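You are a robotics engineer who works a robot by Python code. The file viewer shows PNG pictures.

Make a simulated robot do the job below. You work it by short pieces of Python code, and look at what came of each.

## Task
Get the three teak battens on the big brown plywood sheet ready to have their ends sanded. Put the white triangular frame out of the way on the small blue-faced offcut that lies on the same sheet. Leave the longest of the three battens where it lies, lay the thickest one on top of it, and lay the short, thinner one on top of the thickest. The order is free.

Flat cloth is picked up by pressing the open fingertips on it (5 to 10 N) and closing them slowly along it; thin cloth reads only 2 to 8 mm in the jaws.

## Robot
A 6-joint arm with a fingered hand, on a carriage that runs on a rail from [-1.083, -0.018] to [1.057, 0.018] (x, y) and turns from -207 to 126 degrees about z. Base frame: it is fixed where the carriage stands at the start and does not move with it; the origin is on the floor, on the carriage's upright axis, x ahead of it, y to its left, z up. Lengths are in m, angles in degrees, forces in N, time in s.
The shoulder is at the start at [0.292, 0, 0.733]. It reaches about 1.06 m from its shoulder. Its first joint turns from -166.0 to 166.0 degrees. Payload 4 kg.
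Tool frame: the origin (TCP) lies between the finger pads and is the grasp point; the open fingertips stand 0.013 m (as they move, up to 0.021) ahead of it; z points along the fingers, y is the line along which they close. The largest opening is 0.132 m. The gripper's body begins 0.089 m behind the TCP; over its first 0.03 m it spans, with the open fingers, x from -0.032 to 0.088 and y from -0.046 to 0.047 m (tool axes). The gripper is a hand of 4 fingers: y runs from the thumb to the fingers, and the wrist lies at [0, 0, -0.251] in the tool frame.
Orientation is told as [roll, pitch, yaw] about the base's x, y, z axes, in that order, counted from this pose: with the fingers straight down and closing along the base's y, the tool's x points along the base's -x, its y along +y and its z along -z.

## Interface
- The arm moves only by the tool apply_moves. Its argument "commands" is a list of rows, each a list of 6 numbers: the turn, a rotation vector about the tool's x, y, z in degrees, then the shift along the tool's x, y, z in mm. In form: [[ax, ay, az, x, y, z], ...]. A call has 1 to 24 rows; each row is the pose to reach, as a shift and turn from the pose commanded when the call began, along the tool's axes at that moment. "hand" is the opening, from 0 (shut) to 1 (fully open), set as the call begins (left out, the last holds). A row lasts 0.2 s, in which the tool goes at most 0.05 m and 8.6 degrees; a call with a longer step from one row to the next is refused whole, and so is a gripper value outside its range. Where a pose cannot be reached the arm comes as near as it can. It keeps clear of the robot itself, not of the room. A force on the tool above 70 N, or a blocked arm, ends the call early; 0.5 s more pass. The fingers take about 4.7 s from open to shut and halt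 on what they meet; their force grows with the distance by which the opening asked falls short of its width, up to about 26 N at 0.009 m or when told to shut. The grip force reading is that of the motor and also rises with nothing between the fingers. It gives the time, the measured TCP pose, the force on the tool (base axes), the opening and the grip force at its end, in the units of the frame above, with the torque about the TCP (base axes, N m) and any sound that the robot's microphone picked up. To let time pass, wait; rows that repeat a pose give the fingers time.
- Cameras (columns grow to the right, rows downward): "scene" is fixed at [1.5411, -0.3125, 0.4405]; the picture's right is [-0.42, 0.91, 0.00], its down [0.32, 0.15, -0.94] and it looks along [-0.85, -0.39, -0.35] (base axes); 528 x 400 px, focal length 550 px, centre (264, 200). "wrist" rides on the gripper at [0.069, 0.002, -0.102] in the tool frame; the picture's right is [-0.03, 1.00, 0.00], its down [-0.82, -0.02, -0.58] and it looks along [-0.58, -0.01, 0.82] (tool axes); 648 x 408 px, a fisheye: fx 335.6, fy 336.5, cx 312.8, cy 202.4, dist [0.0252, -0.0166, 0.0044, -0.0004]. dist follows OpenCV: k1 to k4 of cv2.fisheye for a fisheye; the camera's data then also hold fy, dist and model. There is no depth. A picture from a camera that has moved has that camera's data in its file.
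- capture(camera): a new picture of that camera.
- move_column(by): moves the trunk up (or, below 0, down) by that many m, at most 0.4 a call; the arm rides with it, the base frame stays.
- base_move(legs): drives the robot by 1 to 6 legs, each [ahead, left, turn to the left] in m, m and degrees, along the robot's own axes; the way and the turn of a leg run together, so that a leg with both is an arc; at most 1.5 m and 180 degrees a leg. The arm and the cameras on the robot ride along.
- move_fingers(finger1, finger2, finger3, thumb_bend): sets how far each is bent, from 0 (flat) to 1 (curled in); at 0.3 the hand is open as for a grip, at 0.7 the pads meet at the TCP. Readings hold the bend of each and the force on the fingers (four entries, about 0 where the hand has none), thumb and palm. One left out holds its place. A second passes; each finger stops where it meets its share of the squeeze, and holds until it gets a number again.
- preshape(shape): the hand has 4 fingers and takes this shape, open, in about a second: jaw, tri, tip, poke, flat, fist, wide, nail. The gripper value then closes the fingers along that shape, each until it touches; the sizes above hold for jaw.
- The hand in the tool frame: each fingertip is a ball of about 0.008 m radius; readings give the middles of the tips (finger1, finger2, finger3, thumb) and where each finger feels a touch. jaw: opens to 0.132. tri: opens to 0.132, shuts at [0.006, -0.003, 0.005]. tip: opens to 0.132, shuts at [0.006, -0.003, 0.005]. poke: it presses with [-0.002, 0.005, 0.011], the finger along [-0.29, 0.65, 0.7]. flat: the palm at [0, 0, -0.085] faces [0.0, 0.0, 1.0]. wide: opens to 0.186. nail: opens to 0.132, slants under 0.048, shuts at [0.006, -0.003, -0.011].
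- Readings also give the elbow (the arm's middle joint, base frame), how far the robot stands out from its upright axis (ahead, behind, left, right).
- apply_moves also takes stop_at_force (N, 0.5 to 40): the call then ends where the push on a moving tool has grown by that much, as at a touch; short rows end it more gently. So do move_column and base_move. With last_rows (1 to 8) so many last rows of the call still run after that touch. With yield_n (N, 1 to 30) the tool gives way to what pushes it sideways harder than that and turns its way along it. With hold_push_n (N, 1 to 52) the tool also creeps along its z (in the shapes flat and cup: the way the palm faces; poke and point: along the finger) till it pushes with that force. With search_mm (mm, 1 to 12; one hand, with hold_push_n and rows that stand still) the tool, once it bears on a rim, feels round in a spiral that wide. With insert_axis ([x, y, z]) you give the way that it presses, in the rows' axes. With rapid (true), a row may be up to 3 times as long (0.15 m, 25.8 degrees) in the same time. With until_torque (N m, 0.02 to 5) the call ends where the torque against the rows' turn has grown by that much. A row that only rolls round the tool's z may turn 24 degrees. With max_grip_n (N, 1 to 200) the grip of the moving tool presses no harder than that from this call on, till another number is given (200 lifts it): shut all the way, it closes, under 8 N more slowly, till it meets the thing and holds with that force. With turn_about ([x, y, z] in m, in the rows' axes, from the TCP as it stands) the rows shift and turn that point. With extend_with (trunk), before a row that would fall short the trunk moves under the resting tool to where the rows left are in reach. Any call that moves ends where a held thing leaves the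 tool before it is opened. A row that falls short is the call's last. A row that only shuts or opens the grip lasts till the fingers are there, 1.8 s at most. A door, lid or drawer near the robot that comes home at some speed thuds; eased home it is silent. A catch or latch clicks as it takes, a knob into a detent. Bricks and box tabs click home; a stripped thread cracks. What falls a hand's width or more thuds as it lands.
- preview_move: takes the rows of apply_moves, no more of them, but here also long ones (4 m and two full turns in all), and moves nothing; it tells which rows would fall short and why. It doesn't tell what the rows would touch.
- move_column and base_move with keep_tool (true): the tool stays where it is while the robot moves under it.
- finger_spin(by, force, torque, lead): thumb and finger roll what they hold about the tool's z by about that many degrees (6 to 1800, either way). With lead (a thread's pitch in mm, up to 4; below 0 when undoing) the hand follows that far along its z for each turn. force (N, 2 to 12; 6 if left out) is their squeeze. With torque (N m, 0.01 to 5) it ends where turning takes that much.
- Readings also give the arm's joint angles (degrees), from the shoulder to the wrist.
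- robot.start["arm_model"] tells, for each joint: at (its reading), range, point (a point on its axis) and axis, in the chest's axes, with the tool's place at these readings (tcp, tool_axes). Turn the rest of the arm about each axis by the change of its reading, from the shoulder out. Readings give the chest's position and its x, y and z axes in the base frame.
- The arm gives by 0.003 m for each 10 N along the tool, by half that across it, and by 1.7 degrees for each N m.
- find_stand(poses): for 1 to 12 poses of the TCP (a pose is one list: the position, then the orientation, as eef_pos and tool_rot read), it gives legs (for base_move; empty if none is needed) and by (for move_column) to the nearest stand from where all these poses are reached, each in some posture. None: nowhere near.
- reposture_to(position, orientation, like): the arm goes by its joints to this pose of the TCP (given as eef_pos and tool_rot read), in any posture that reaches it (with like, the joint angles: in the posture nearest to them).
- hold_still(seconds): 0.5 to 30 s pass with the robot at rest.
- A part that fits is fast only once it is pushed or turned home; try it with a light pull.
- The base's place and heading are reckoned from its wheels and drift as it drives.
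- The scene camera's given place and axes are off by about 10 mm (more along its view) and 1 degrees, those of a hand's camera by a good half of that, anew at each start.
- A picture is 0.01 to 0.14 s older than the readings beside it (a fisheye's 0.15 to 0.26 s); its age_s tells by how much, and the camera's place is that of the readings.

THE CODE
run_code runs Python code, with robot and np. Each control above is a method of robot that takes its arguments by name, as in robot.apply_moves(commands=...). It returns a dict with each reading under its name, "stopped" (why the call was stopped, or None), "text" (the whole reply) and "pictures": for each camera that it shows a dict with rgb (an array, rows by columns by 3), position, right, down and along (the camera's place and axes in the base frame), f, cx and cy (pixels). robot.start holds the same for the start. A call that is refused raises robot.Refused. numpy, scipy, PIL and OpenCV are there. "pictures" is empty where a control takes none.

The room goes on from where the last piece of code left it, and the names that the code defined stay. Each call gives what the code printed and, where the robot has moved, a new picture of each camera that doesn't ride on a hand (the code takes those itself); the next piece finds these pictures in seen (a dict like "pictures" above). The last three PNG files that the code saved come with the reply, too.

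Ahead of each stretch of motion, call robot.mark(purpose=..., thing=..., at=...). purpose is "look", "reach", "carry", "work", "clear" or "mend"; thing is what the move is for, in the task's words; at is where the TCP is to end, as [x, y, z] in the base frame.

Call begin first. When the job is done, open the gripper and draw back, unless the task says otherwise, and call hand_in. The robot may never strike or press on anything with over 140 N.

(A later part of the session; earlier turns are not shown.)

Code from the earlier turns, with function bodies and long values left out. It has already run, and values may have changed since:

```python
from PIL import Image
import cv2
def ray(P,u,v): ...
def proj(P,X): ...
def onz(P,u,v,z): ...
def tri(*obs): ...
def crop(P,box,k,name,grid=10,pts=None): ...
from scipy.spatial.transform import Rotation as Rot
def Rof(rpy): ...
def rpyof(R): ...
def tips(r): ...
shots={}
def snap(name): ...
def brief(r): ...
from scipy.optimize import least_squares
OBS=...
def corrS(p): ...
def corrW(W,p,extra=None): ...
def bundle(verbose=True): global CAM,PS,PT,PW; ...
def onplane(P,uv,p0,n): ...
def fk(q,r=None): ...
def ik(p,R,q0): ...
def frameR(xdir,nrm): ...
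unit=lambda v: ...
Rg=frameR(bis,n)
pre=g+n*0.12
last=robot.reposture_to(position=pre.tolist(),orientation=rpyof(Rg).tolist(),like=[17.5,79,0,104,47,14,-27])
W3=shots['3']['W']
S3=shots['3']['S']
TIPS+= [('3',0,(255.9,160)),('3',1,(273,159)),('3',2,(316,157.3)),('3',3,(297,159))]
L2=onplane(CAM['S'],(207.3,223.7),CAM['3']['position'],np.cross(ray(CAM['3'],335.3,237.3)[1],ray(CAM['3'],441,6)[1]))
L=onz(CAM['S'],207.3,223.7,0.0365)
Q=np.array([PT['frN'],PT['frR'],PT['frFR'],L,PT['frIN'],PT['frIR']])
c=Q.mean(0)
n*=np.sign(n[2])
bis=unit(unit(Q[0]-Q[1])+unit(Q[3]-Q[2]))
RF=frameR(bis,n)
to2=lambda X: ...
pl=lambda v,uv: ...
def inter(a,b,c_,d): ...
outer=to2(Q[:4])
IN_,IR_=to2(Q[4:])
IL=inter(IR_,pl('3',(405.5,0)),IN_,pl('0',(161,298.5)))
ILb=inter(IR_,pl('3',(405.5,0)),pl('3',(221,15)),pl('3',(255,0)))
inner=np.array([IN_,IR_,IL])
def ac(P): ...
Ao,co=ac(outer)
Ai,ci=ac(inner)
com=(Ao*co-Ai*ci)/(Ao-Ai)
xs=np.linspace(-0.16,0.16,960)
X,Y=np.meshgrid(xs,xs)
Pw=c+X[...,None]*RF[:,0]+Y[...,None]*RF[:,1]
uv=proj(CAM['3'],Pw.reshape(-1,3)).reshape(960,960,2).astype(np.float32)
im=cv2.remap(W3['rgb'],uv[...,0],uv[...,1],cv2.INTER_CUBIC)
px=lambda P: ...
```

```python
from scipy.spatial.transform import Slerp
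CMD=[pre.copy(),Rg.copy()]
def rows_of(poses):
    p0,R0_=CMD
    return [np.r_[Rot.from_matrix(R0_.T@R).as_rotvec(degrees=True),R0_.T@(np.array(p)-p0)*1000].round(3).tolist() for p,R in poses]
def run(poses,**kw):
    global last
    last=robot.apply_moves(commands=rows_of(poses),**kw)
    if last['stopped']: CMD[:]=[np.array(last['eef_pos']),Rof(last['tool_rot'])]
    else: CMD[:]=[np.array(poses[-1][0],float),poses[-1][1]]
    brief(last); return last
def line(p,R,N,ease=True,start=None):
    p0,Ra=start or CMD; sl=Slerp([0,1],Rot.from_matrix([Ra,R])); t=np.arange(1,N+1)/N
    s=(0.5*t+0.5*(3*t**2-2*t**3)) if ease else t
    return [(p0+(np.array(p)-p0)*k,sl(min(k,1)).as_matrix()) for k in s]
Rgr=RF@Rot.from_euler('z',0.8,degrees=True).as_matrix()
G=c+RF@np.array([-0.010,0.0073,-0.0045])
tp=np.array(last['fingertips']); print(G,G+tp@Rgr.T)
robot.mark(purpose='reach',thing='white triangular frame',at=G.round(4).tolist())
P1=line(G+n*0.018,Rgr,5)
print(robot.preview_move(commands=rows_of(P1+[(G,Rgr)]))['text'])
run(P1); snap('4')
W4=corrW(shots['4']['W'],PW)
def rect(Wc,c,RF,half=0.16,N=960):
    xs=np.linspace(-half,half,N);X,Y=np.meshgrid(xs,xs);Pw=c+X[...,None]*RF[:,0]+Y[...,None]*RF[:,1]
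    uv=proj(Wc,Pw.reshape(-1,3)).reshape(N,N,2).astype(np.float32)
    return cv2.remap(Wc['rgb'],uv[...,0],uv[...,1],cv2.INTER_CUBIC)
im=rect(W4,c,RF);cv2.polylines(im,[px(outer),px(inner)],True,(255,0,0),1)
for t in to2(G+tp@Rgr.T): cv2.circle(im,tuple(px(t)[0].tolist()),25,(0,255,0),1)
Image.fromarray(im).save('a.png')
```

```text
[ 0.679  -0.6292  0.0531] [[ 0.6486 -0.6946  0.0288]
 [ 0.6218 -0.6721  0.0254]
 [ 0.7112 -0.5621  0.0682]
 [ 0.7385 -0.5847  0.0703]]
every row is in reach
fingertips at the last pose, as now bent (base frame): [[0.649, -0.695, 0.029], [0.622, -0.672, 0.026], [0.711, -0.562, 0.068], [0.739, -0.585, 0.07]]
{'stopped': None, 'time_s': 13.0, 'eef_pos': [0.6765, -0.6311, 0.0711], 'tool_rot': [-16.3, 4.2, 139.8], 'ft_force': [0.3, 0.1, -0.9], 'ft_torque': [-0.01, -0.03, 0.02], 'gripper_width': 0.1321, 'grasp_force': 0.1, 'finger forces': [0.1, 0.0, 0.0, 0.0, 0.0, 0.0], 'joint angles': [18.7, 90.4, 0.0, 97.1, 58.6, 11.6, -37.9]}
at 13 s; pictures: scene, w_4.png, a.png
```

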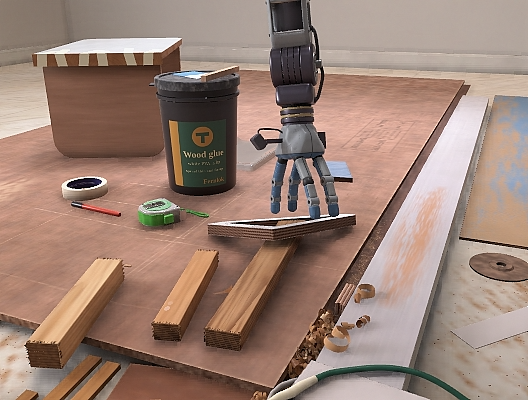

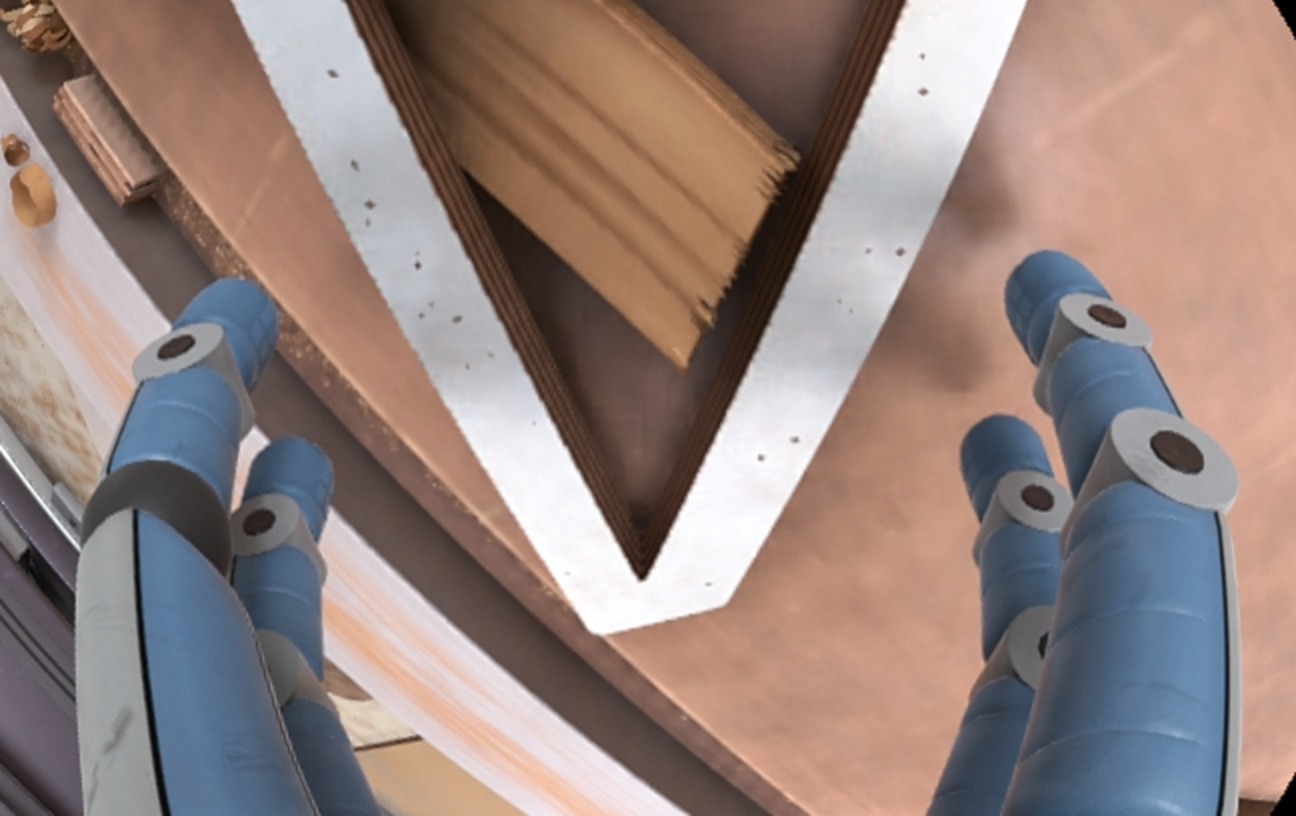

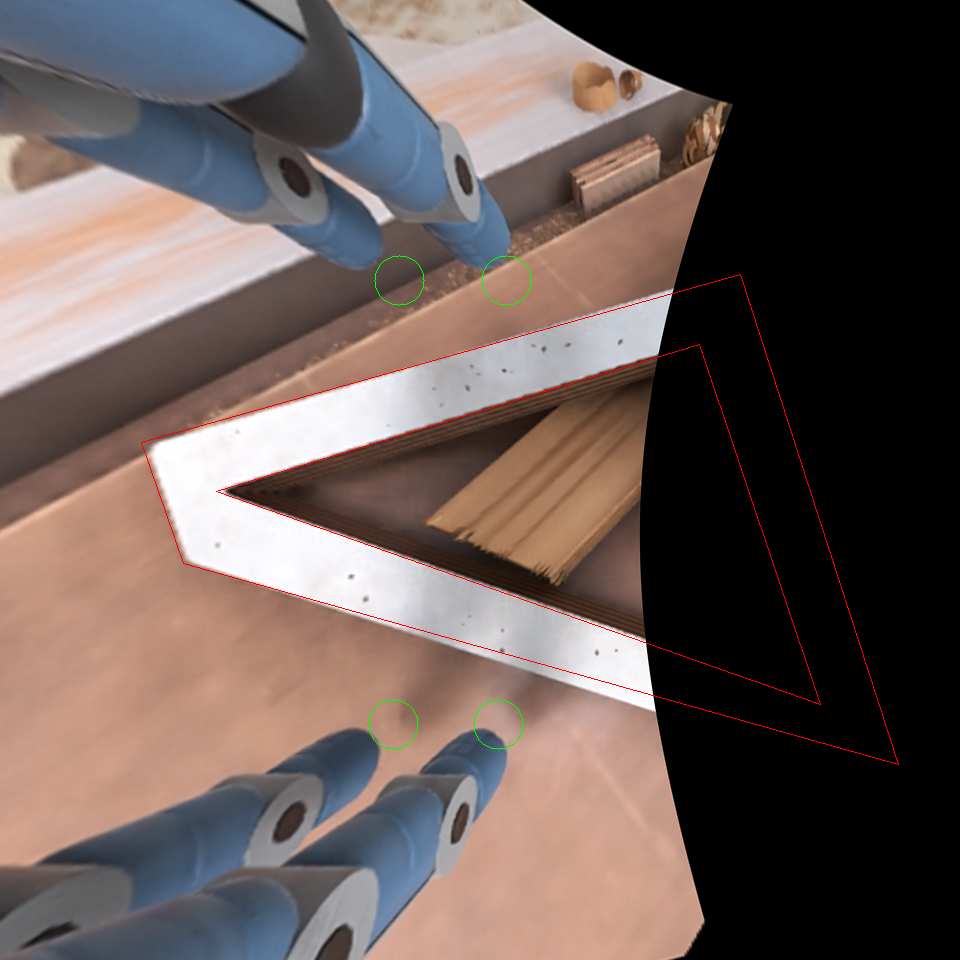

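```python
run(line(G+n*0.0008,Rgr,4),stop_at_force=4)
run([tuple(CMD)]*2,hand=0.0,max_grip_n=20); print(last['text'])
snap('5');
```

```text
{'stopped': None, 'time_s': 14.2, 'eef_pos': [0.6796, -0.6293, 0.0557], 'tool_rot': [-16.2, 4.2, 139.9], 'ft_force': [0.1, 0.4, 0.9], 'ft_torque': [-0.02, 0.04, -0.04], 'gripper_width': 0.1321, 'grasp_force': 0.0, 'finger forces': [0.0, 0.6, 0.0, 0.1, 0.0, 0.0], 'joint angles': [18.4, 92.5, 0.0, 95.0, 59.5, 11.5, -38.5]}
{'stopped': None, 'time_s': 17.1, 'eef_pos': [0.6797, -0.629, 0.0557], 'tool_rot': [-16.2, 4.4, 139.9], 'ft_force': [0.1, 1.7, 0.3], 'ft_torque': [0.0, -0.03, 0.06], 'gripper_width': 0.0918, 'grasp_force': 19.8, 'finger forces': [16.3, 17.2, 16.7, 0.1, 18.1, 0.1], 'joint angles': [18.4, 92.6, 0.0, 95.0, 59.6, 11.6, -38.8]}
time_s: 17.1
eef_pos: [0.6797, -0.629, 0.0557]
tool_rot: [-16.2, 4.4, 139.9]
ft_force: [0.1, 1.7, 0.3]
mean force: [-0.02, 0.34, 0.09]
ft_torque: [0.0, -0.03, 0.06]
gripper_width: 0.0918
grasp_force: 19.8
shape: jaw
bend: [0.39, 0.46, 0.45, 0.41]
finger forces: [16.3, 17.2, 16.7, 0.1, 18.1, 0.1]
fingertips: [[0.0184, 0.0594, 0.0057], [-0.0181, 0.0477, 0.0055], [-0.0185, -0.0496, 0.0068], [0.0171, -0.0604, 0.0047]]
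touch: [[0.0202, 0.0542, 0.0063], [-0.0166, 0.0445, 0.0048], [-0.0164, -0.0439, 0.0046], [0.0198, -0.055, 0.0042]]
joint angles: [18.4, 92.6, 0.0, 95.0, 59.6, 11.6, -38.8]
elbow: [0.6169, -0.6812, 0.6754]
joints allow a turn about the tool's z of: [210.0, -130.0]
trunk travel left (down, up): [-0.048, 0.58]
robot x, y, heading: [0.7459, 0.0116, -89.3]
stands out: [0.778, 0.3, 0.544, 2.058]
chest position: [0.7463, -0.2796, 0.7322]
chest axes: [[0.0088, -1.0, 0.0], [1.0, 0.0088, 0.0], [0.0, 0.0, 1.0]]
at 17 s; pictures: scene, w_5.png
```

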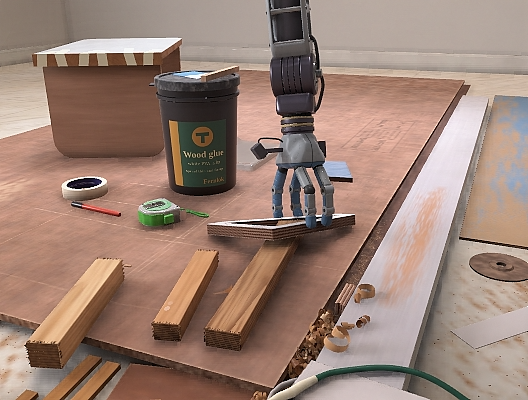

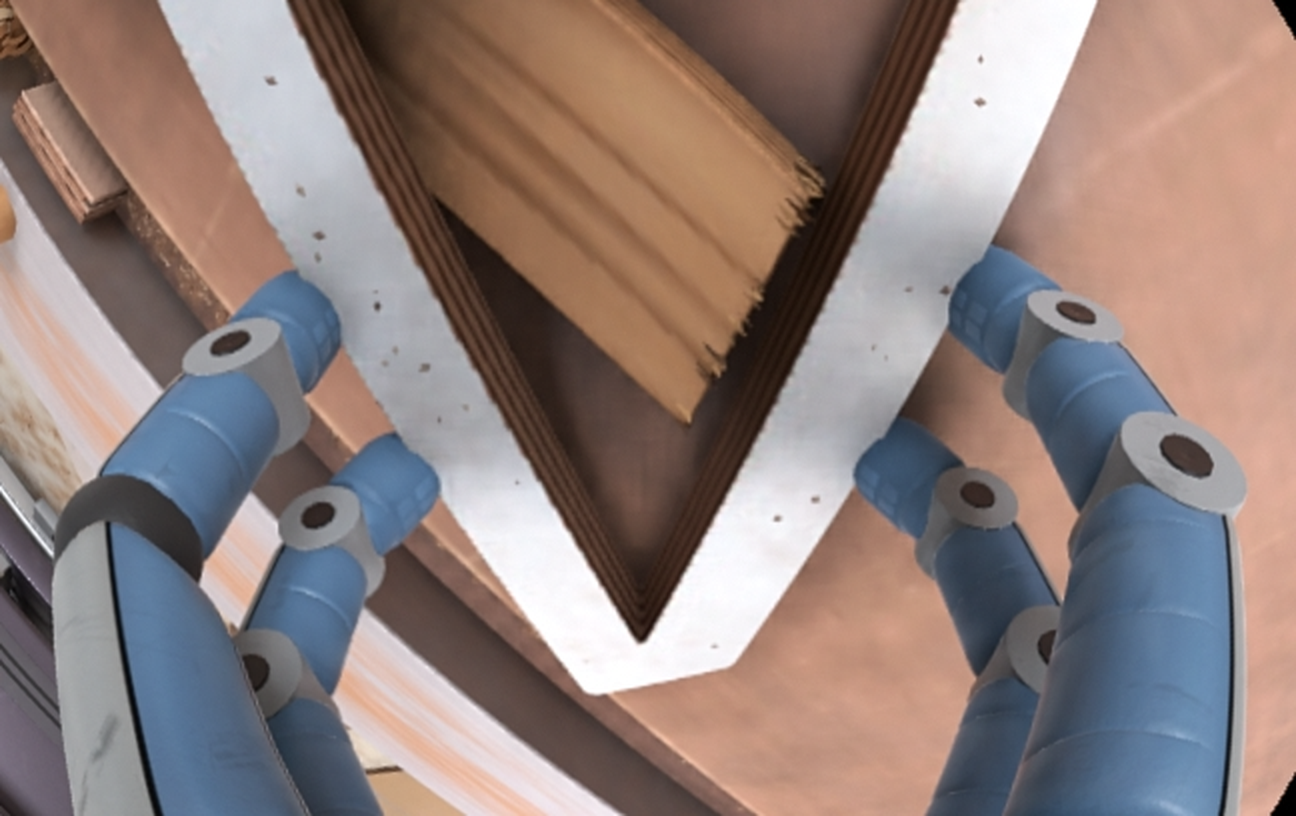

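```python
def dark(P,u,v,r=3):
    g_=P['rgb'].astype(float).mean(2); u0,v0=int(round(u)),int(round(v)); w=g_[v0-r:v0+r+1,u0-r:u0+r+1]; w=np.clip(np.median(w)-w-4,0,None)
    yy,xx=np.mgrid[-r:r+1,-r:r+1]; return (u0+(w*xx).sum()/w.sum(),v0+(w*yy).sum()/w.sum())
sp={'a':[(221.5,52.3),(166,36.3),(135,40)],'b':[(229,92),(184.5,102),(159.3,117.3)],'c':[(252,128.7),(228.3,159),(212,183.3)],'d':[(393.3,65),(461.3,45.3),(489.7,50.7)],'e':[(356.5,173),(397.5,219.5),(407.3,249.3)],'f':[(345.7,178.7),(380.3,228.3),(388.7,259)],'g':[(328.7,227.7),(354,291.7),(357,322.7)],'h':[(242,111.3),(208.5,132.3),(188.3,152.7)]}
r5=shots['5']['r'];p5=np.array(r5['eef_pos']);R5=Rof(r5['tool_rot'])
C3,C4,C5=[corrW(shots[k]['W'],PW) for k in '345']
SP={}
for k,v in sp.items():
    uv=[dark(C,*p) for C,p in zip((C3,C4,C5),v)]
    X,e=tri((C3,uv[0]),(C4,uv[1])); SP[k]=(X,uv)
    print(k,X,np.round(e,4),'tool',R5.T@(X-p5),'plane',round((X-c)@n,4),'res5',proj(C5,X)[0]-uv[2])
crop(shots['5']['S'],(255,180,365,245),12,'a.png',pts=proj(CAM['S'],tips(r5)))
crop(shots['4']['S'],(255,180,365,245),12,'b.png',pts=proj(CAM['S'],tips(shots['4']['r'])))
```

```text
a [ 0.7607 -0.6192  0.059 ] [0.0009 0.0009] tool [ 0.0557 -0.0571  0.0176] plane -0.0111 res5 [ 9.5684 -1.6012]
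b [ 0.7371 -0.6058  0.0594] [0.0009 0.0009] tool [ 0.0291 -0.053   0.0139] plane -0.0073 res5 [ 5.6637 -5.2691]
c [ 0.708  -0.6017  0.0576] [0.0007 0.0007] tool [ 0.0042 -0.038   0.0094] plane -0.0027 res5 [ 1.0918 -6.1834]
d [ 0.687  -0.6985  0.0294] [0.0006 0.0006] tool [0.0482 0.0549 0.0154] plane -0.0087 res5 [-12.1157  -0.4446]
e [ 0.6382 -0.6345  0.0356] [0.0002 0.0002] tool [-0.0297  0.0347  0.0086] plane -0.0017 res5 [-4.8441 -6.2305]
f [ 0.639  -0.6256  0.0374] [0.0002 0.0002] tool [-0.0346  0.0271  0.0085] plane -0.0016 res5 [-4.7143 -6.2533]
g [ 0.6094 -0.587   0.0348] [0.0002 0.0002] tool [-0.0822  0.0167  0.0103] plane -0.0033 res5 [-3.5557 -6.9881]
h [ 0.7215 -0.6045  0.0589] [0.0009 0.0009] tool [ 0.0163 -0.0444  0.0108] plane -0.0042 res5 [ 2.9042 -6.0226]
at 17 s; pictures: a.png, b.png
```

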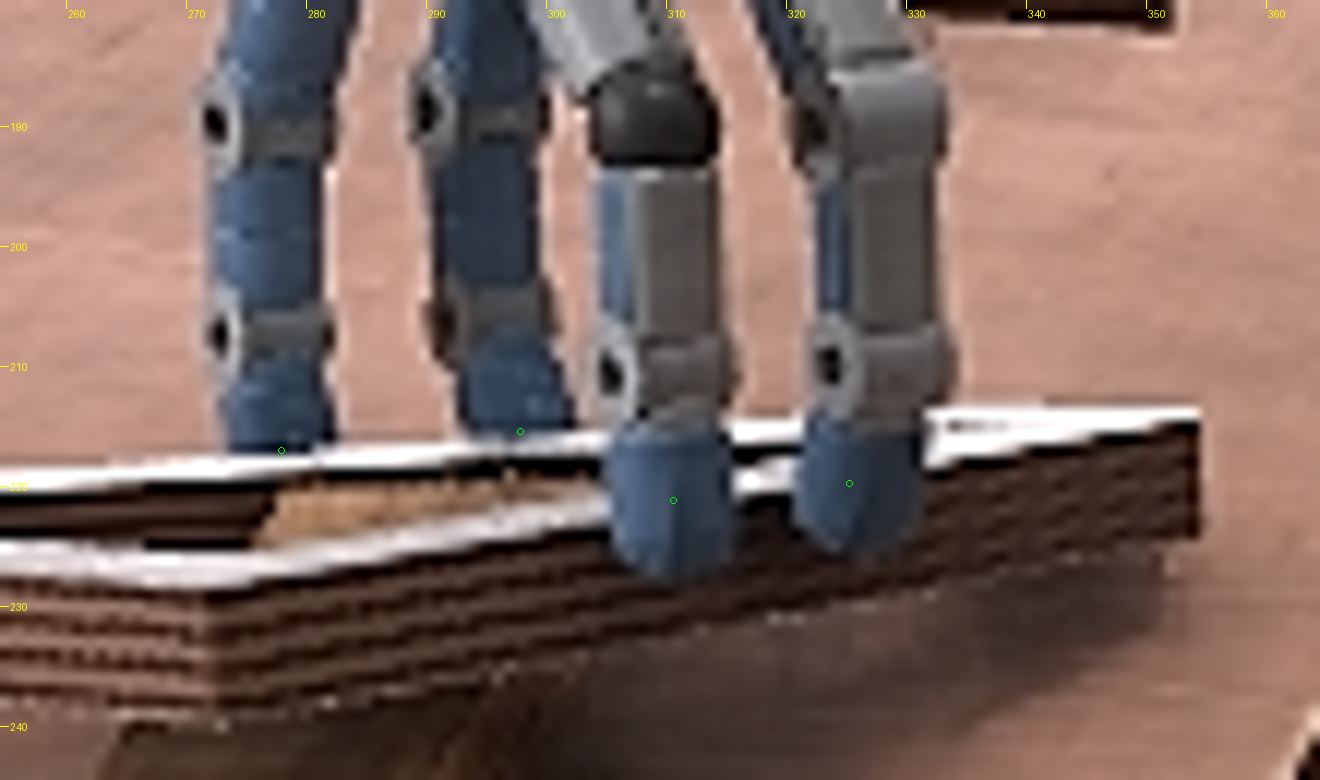

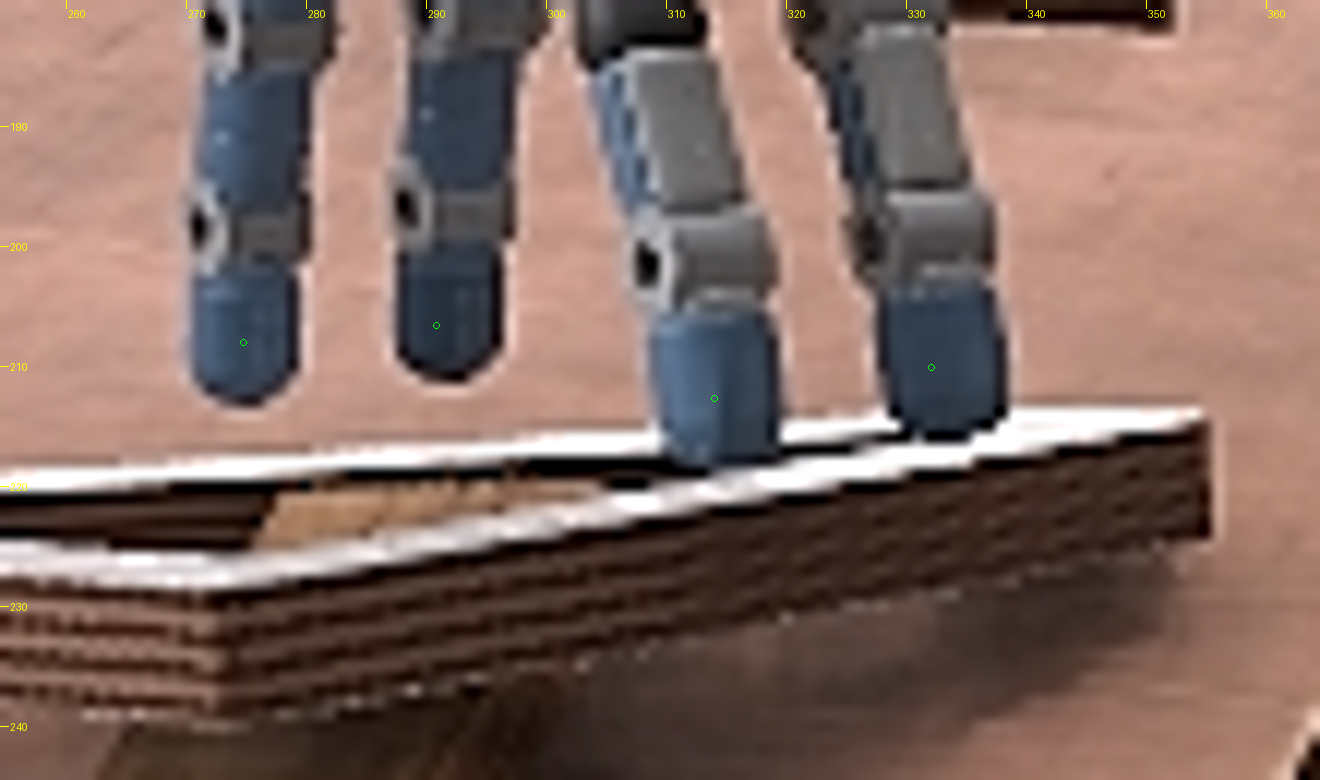

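```python
G2=CMD[0]-n*0.0055
robot.mark(purpose='mend',thing='white triangular frame',at=G2.round(4).tolist())
last=robot.move_fingers(finger1=0.355,finger2=0.425,finger3=0.41,thumb_bend=0.35); brief(last); print(last['fingertips'])
run(line(G2,Rgr,2),stop_at_force=5); print(tips(last))
run([tuple(CMD)]*2,hand=0.0,max_grip_n=20); print(last['text'])
snap('6');crop(shots['6']['S'],(255,180,365,245),12,'a.png',pts=proj(CAM['S'],tips(last)))
```

```text
{'stopped': None, 'time_s': 18.4, 'eef_pos': [0.6797, -0.6292, 0.0556], 'tool_rot': [-16.2, 4.3, 139.8], 'ft_force': [0.1, 0.2, 0.2], 'ft_torque': [0.0, 0.0, 0.0], 'gripper_width': 0.1164, 'grasp_force': 0.0, 'finger forces': [0.0, 0.1, 0.1, 0.0, 0.1, 0.1], 'joint angles': [18.4, 92.6, 0.0, 95.0, 59.5, 11.6, -38.5]}
[[0.018, 0.0652, 0.005], [-0.0178, 0.0538, 0.0058], [-0.0177, -0.0563, 0.0056], [0.018, -0.0664, 0.0056]]
{'stopped': "stopped in row 2: the force on the tool changed by as much as was asked; the commanded pose now lies on the row's line, as far along as the tool got", 'time_s': 19.5, 'eef_pos': [0.6791, -0.6291, 0.0503], 'tool_rot': [-16.0, 4.4, 139.7], 'ft_force': [0.9, 1.1, 1.3], 'ft_torque': [-0.06, 0.07, 0.02], 'gripper_width': 0.1172, 'grasp_force': 0.5, 'finger forces': [1.0, 0.8, 0.0, 0.1, 0.0, 0.0], 'joint angles': [18.3, 93.1, 0.0, 94.6, 60.4, 11.4, -39.3]}
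[[ 0.6542 -0.6893  0.0278]
 [ 0.6343 -0.6569  0.0286]
 [ 0.701  -0.5747  0.059 ]
 [ 0.7343 -0.5902  0.0646]]
{'stopped': None, 'time_s': 20.4, 'eef_pos': [0.6793, -0.6286, 0.05], 'tool_rot': [-16.0, 4.3, 139.8], 'ft_force': [0.1, 1.0, -0.6], 'ft_torque': [0.03, -0.04, 0.01], 'gripper_width': 0.0949, 'grasp_force': 17.9, 'finger forces': [1.8, 1.5, 2.2, 0.0, 2.1, 0.1], 'joint angles': [18.4, 93.1, 0.0, 94.5, 59.9, 11.5, -38.9]}
time_s: 20.4
eef_pos: [0.6793, -0.6286, 0.05]
tool_rot: [-16.0, 4.3, 139.8]
ft_force: [0.1, 1.0, -0.6]
mean force: [0.17, 0.73, 0.82]
ft_torque: [0.03, -0.04, 0.01]
gripper_width: 0.0949
grasp_force: 17.9
shape: jaw
bend: [0.37, 0.44, 0.45, 0.4]
finger forces: [1.8, 1.5, 2.2, 0.0, 2.1, 0.1]
fingertips: [[0.0179, 0.0619, 0.0047], [-0.0179, 0.0513, 0.0048], [-0.0175, -0.0487, 0.005], [0.0185, -0.0607, 0.0048]]
touch: [[0.0201, 0.0557, 0.0048], [-0.0171, 0.0445, 0.0054], [-0.0168, -0.0429, 0.0045], [0.0196, -0.0544, 0.0028]]
joint angles: [18.4, 93.1, 0.0, 94.5, 59.9, 11.5, -38.9]
elbow: [0.6159, -0.6798, 0.6696]
joints allow a turn about the tool's z of: [210.0, -130.0]
trunk travel left (down, up): [-0.048, 0.58]
robot x, y, heading: [0.7459, 0.0116, -89.3]
stands out: [0.778, 0.3, 0.544, 2.058]
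chest position: [0.7463, -0.2796, 0.7322]
chest axes: [[0.0088, -1.0, 0.0], [1.0, 0.0088, 0.0], [0.0, 0.0, 1.0]]
at 20 s; pictures: scene, w_6.png, a.png
```

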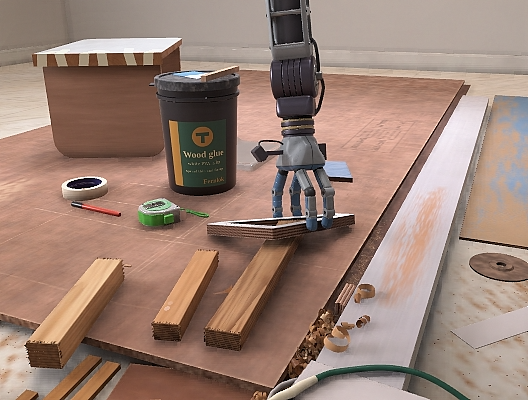

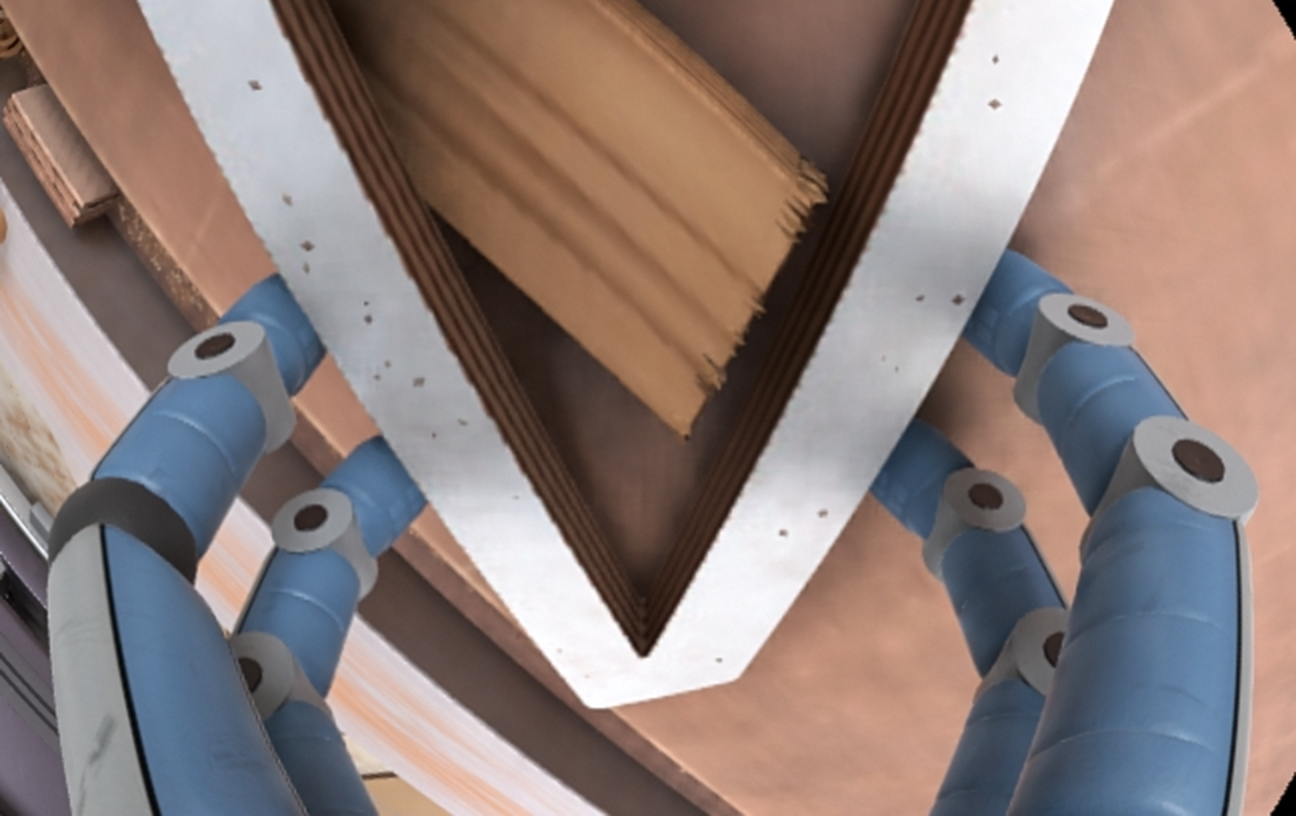

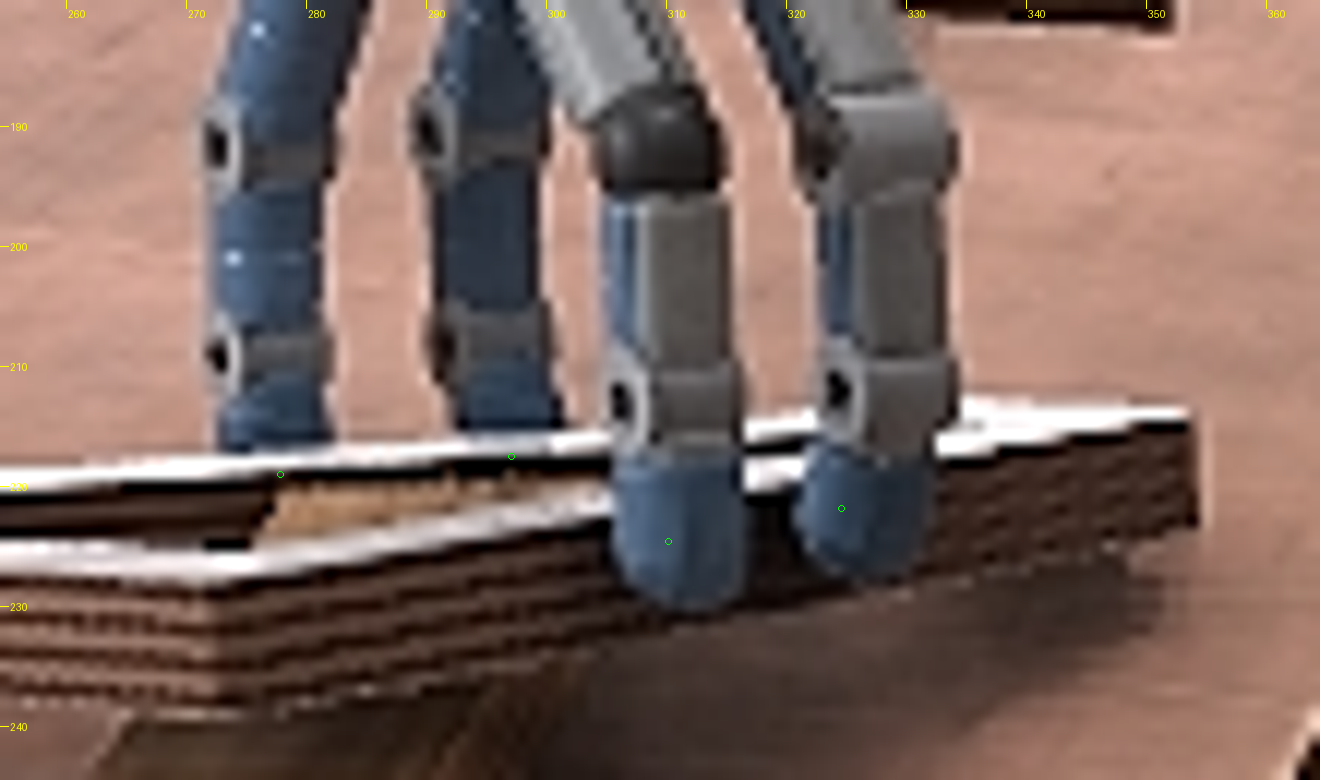

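```python
print(robot.capture(camera='wrist')['text'])
from scipy.spatial import ConvexHull
outer2=outer.copy(); outer2[3]=[0.145,0.105]
Ao,co=ac(outer2);com=(Ao*co-Ai*ci)/(Ao-Ai);print('com',com)
blue=np.array([PT[k][:2] for k in('blueNL','blueNR','blueFR','blueFL')]);Ab,cb=ac(blue);print('blue',cb)
def inside(poly,P):
    e=np.roll(poly,-1,0)-poly; s=np.stack([e[i,0]*(P[:,1]-poly[i,1])-e[i,1]*(P[:,0]-poly[i,0]) for i in range(len(poly))],1)
    return (s>=0).all(1)|(s<=0).all(1)
gx,gy=np.meshgrid(np.arange(-0.12,0.16,0.002),np.arange(-0.08,0.12,0.002));FP=np.c_[gx.ravel(),gy.ravel()];FP=FP[inside(outer2,FP)&~inside(inner,FP)]-com
def Rflat(a): return frameR([np.cos(np.radians(a)),np.sin(np.radians(a)),0],[0,0,1])
def margin(a,cxy):
    P=FP@Rflat(a)[:2,:2].T+cxy; P=P[inside(blue,P)]
    if len(P)<4: return -1
    h=ConvexHull(P); return -(h.equations[:,:2]@cxy+h.equations[:,2]).max()
for a in range(-110,41,10): print(a,round(margin(a,cb),4),round(min(margin(a,cb+0.01*np.array([np.cos(t),np.sin(t)])) for t in np.arange(8)*np.pi/4),4))
```

```text
taken
com [0.024  0.0165]
blue [ 0.3039 -0.6883]
-110 0.0328 0.0074
-100 0.0186 0.0127
-90 0.0249 0.0191
-80 0.0321 0.0226
-70 0.0331 0.0231
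-60 0.0328 0.0227
-50 0.03 0.0215
-40 0.0265 0.0181
-30 0.025 0.017
-20 0.0241 0.016
-10 0.0225 -0.0252
0 0.0241 -0.0252
10 0.0192 0.012
20 0.0312 0.0077
30 0.0329 0.0045
40 0.0331 0.016
at 20 s; pictures: none, as the robot has not moved
```

```python
Gp,GR=np.array(last['eef_pos']),Rof(last['tool_rot'])
Rpl=Rflat(-64)
robot.mark(purpose='carry',thing='white triangular frame',at=[0.297,-0.654,0.048])
p0,Ra=CMD
run([(p0+n*d,Ra) for d in (0.0005,0.002,0.007,0.018,0.034,0.05)]); print(last['fingertips'],last.get('touch'))
snap('7');
```

```text
{'stopped': None, 'time_s': 22.3, 'eef_pos': [0.669, -0.6368, 0.0979], 'tool_rot': [-16.2, 4.1, 139.8], 'ft_force': [0.7, 0.0, -1.7], 'ft_torque': [0.14, 0.06, -0.01], 'gripper_width': 0.0795, 'grasp_force': 19.7, 'finger forces': [14.7, 13.9, 14.4, 0.0, 14.1, 0.1], 'joint angles': [19.2, 86.6, 0.0, 100.1, 54.1, 11.8, -33.8]}
[[0.0179, 0.0538, 0.0059], [-0.0181, 0.0417, 0.0042], [-0.0177, -0.0411, 0.005], [0.0181, -0.052, 0.0062]] [[0.0196, 0.0482, 0.0068], [-0.0171, 0.0369, 0.0051], [-0.0169, -0.0371, 0.0053], [0.0199, -0.0469, 0.0047]]
at 22 s; pictures: scene, w_7.png
```

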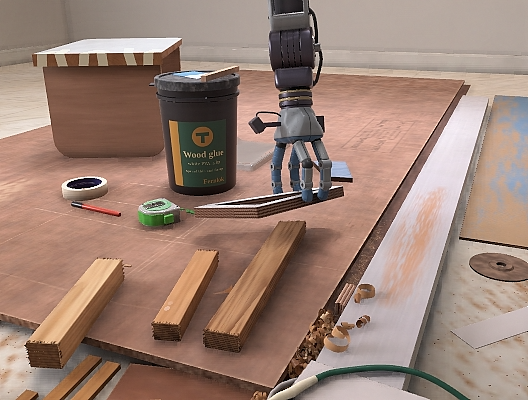

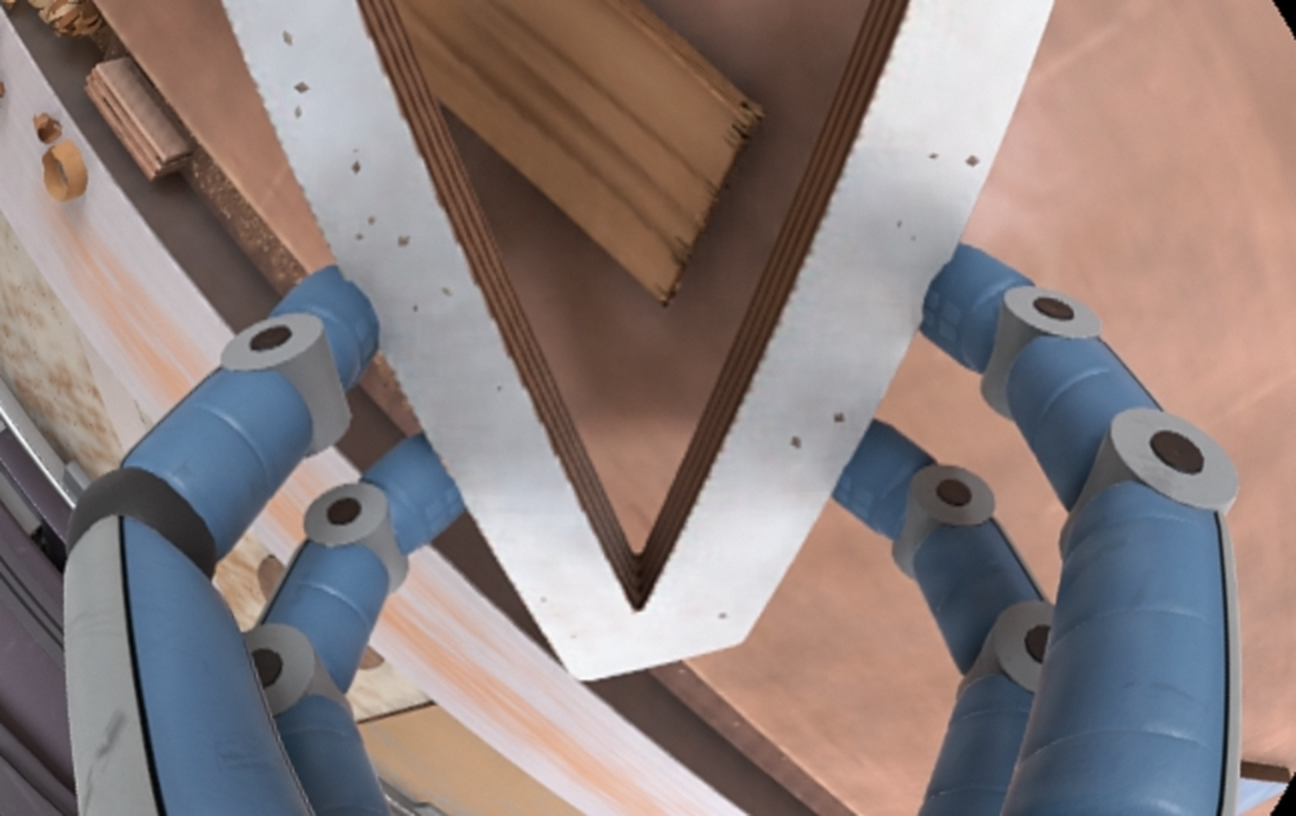

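```python
wq=robot.capture(camera='wrist'); W8=wq['pictures']['wrist']
sp7={'b':(150.7,43.5),'c':(201.5,120),'e':(419.3,208.3),'f':(397.5,220.5),'g':(361,307.5),'h':(177.7,83.3),'i':(486,80)}
for k,v in sp7.items(): print(k,np.round(dark(shots['7']['W'],*v),2),np.round(dark(W8,*v),2))
Image.fromarray(W8['rgb']).resize((1296,816),Image.LANCZOS).save('a.png')
print({k:v for k,v in wq.items() if k!='pictures'})
```

```text
b [150.29  43.51] [150.3   43.51]
c [201.09 120.37] [201.08 120.39]
e [419.06 208.66] [419.06 208.67]
f [397.47 220.66] [397.47 220.66]
g [360.91 307.42] [360.93 307.41]
h [177.69  83.33] [177.7   83.34]
i [485.6   80.16] [485.6   80.16]
{'stopped': None, 'text': 'taken', 'taken': ''}
at 22 s; pictures: a.png
```

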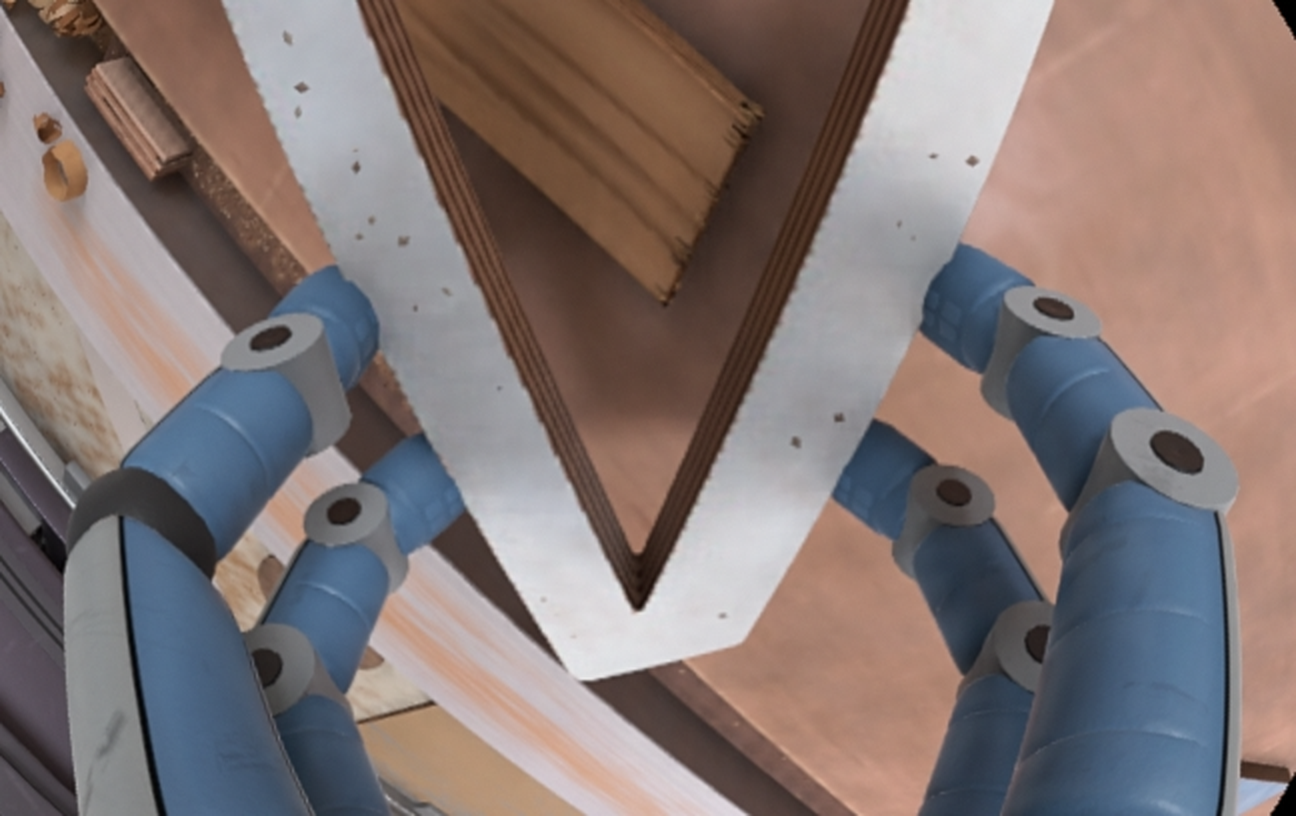

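```python
crop(shots['7']['S'],(180,165,360,245),8,'a.png')
to3=lambda X:(np.atleast_2d(X)-c)@RF
sp3={'b':(229,92),'c':(252,128.7),'e':(356.5,173),'f':(345.7,178.7),'g':(328.7,227.7),'h':(242,111.3),'i':(387.5,112.5)}
FM={k:to3(onplane(CAM['3'],dark(W3,*v),c,n))[0] for k,v in sp3.items()}
FM.update({k:np.r_[v,0] for k,v in zip(('N','R','FR','L'),outer)})
def fitpose(obs,p0,R0_):
    def f(x):
        R=Rot.from_rotvec(x[3:]).as_matrix()@R0_
        return np.concatenate([proj(C,p0+x[:3]+R@FM[k])[0]-uv for C,k,uv in obs])
    s=least_squares(f,np.zeros(6)); print('res',s.fun.round(1))
    return p0+s.x[:3],Rot.from_rotvec(s.x[3:]).as_matrix()@R0_
C7=corrW(shots['7']['W'],PW); p7=np.array(last['eef_pos']);R7=Rof(last['tool_rot'])
pf,Rf=fitpose([(C7,k,dark(C7,*v)) for k,v in sp7.items()],c+n*0.05,RF)
print('in hand',R7.T@(pf-p7),Rot.from_matrix(R7.T@Rf).as_rotvec(degrees=True))
for k in('N','R','FR','L'): X=pf+Rf@FM[k]; print(k,X,proj(CAM['S'],X))
print('tips in frame',(tips(last)-pf)@Rf)
```

```text
res [ 0.   0.2 -0.2 -0.2  0.2  0.1  0.3  0.2  0.2 -0.2 -0.1 -0.4 -0.4  0.3]
in hand [ 0.0333 -0.0071  0.0041] [-0.3171 -4.5029 -0.1496]
N [ 0.8088 -0.6554  0.1168] [[257.7206 205.4356]]
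R [ 0.6193 -0.5722  0.1021] [[343.088 184.692]]
FR [ 0.6057 -0.6112  0.0911] [[324.8995 185.4106]]
L [ 0.751  -0.8107  0.072 ] [[193.8637 205.504 ]]
tips in frame [[-0.0154  0.0608  0.0034]
 [-0.0514  0.0486  0.0044]
 [-0.0507 -0.0342  0.0047]
 [-0.0149 -0.045   0.0031]]
at 22 s; pictures: a.png
```

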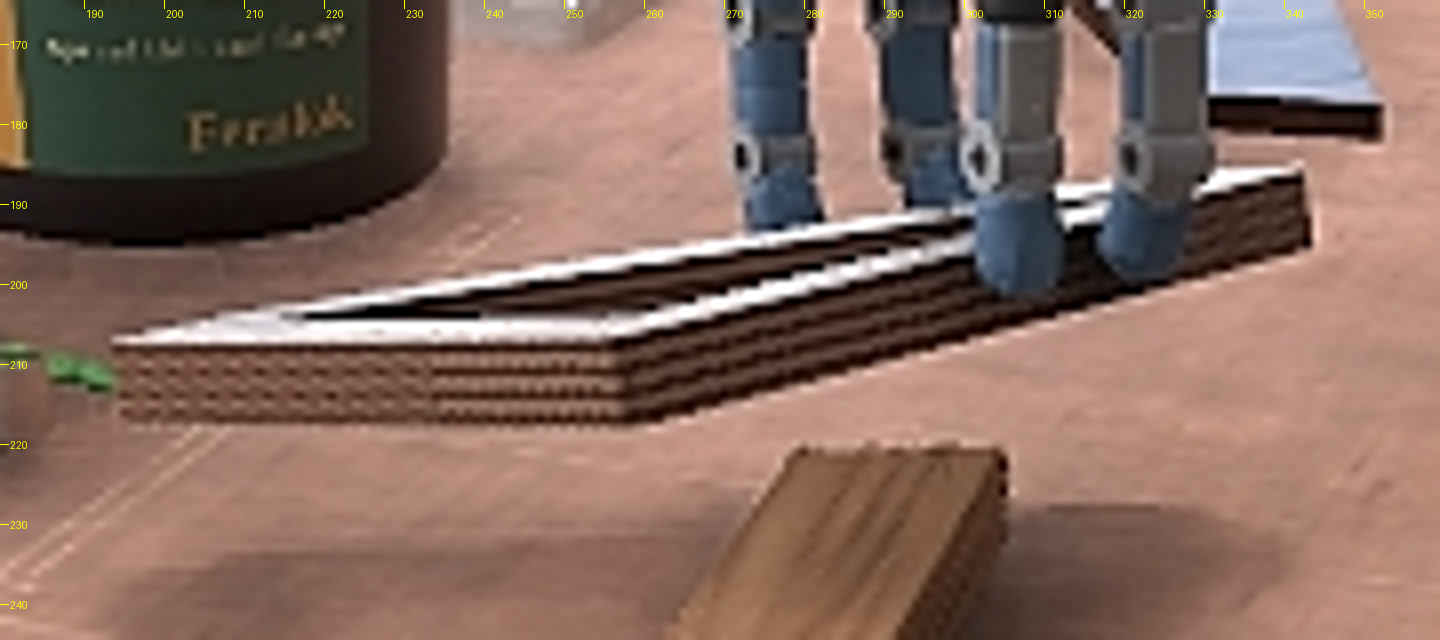

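```python
pf,Rf=fitpose([(C7,k,dark(C7,*v)) for k,v in sp7.items()]+[(CAM['S'],'N',(256.5,207)),(CAM['S'],'R',(342.3,185.3)),(CAM['S'],'L',(193.3,207))],c+n*0.05,RF)
Hp,HR=R7.T@(pf-p7),R7.T@Rf
print(Hp,Rot.from_matrix(HR).as_rotvec(degrees=True))
def tool_for(cxy,zbot,Rfr):
    Rt=Rfr@HR.T; pfr=np.r_[cxy,zbot+0.018]-Rfr@np.r_[com,0]
    return pfr-Rt@Hp,Rt
pe,Re=tool_for(cb,0.030+0.016,Rflat(-62)); print(pe,rpyof(Re))
N=14; t=np.arange(1,N+1)/N; s_=3*t**2-2*t**3; p0,Ra=CMD; sl=Slerp([0,1],Rot.from_matrix([Ra,Re]))
path=[(p0+(pe-p0)*k+np.array([0,0.02,0.004])*np.sin(np.pi*k),sl(k).as_matrix()) for k in s_]
cor=np.c_[outer2,np.full(4,0.018)]; q=last['joint angles']
for p,R in path:
    X=p+(Hp+cor@HR.T)@R.T; q,e=ik(p,R,q); print(X[:,2].round(3),X[3,:2].round(3),q.round(0))
pv=robot.preview_move(commands=rows_of(path)); print(pv['text'])
```

```text
res [ 0.4  0.1 -0.1 -0.3  0.2  0.   0.2  0.1  0.2  0.2  0.1 -0.6 -0.8  0.
  1.3 -1.2  0.8 -0.8  0.6 -0.9]
[ 0.0333 -0.0071  0.0043] [-0.2699 -4.808  -0.1503]
[ 0.2852 -0.633   0.0654] [ -0.2768   4.8076 117.838 ]
[0.099 0.085 0.074 0.052] [ 0.743 -0.818] [ 20.  87.   0. 100.  55.  12. -35.]
[0.097 0.084 0.073 0.052] [ 0.725 -0.817] [ 22.  87.   0. 100.  55.  11. -37.]
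[0.094 0.082 0.072 0.052] [ 0.695 -0.816] [ 26.  87.   0. 100.  55.  10. -38.]
[0.09  0.08  0.071 0.052] [ 0.658 -0.814] [ 29.  87.   0.  99.  53.   9. -38.]
[0.086 0.078 0.07  0.051] [ 0.614 -0.812] [ 34.  87.   0.  98.  50.   8. -37.]
[0.081 0.074 0.067 0.051] [ 0.567 -0.812] [ 38.  87.   0.  96.  44.   8. -33.]
[0.075 0.07  0.065 0.05 ] [ 0.517 -0.813] [ 42.  88.   0.  93.  36.   9. -27.]
[0.069 0.066 0.061 0.05 ] [ 0.467 -0.815] [ 46.  88.   0.  89.  29.  10. -21.]
[0.063 0.061 0.058 0.049] [ 0.419 -0.82 ] [ 49.  89.   0.  84.  24.  11. -16.]
[0.058 0.057 0.054 0.048] [ 0.375 -0.825] [ 51.  91.   0.  80.  20.  14. -13.]
[0.053 0.052 0.051 0.047] [ 0.338 -0.829] [ 53.  92.   0.  75.  18.  16. -10.]
[0.049 0.049 0.048 0.046] [ 0.308 -0.833] [54. 93.  0. 71. 16. 17. -8.]
[0.047 0.047 0.047 0.046] [ 0.289 -0.836] [55. 94.  0. 68. 15. 19. -7.]
[0.046 0.046 0.046 0.046] [ 0.283 -0.837] [55. 95.  0. 67. 15. 19. -6.]
every row is in reach
fingertips at the last pose, as now bent (base frame): [[0.247, -0.673, 0.058], [0.241, -0.636, 0.057], [0.314, -0.597, 0.057], [0.341, -0.624, 0.059]]
at 22 s; pictures: scene
```

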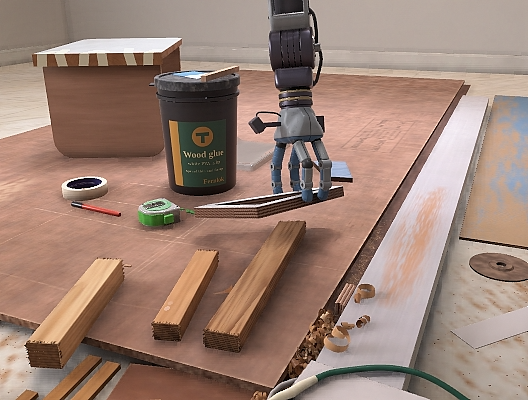

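```python
robot.mark(purpose='carry',thing='white triangular frame',at=(pe-[0,0,0.016]).round(4).tolist())
run(path); print(last['fingertips'])
if last['gripper_width']<0.0765 and not last['stopped']:
    print('it creeps: set it down at once')
    run(line(CMD[0]-[0,0,0.015],CMD[1],4),stop_at_force=3)
snap('8');crop(shots['8']['S'],(260,130,400,200),10,'a.png')
```

```text
{'stopped': None, 'time_s': 25.6, 'eef_pos': [0.2848, -0.6321, 0.0623], 'tool_rot': [-0.6, 4.6, 117.6], 'ft_force': [0.3, -0.1, -2.0], 'ft_torque': [0.1, 0.05, 0.01], 'gripper_width': 0.0795, 'grasp_force': 19.7, 'finger forces': [14.5, 13.9, 14.4, 0.0, 14.3, 0.0], 'joint angles': [55.1, 95.2, 0.0, 65.6, 14.1, 19.8, -5.6]}
[[0.0179, 0.0538, 0.0059], [-0.0181, 0.0417, 0.0042], [-0.0177, -0.0411, 0.005], [0.0181, -0.052, 0.0062]]
at 26 s; pictures: scene, w_8.png, a.png
```

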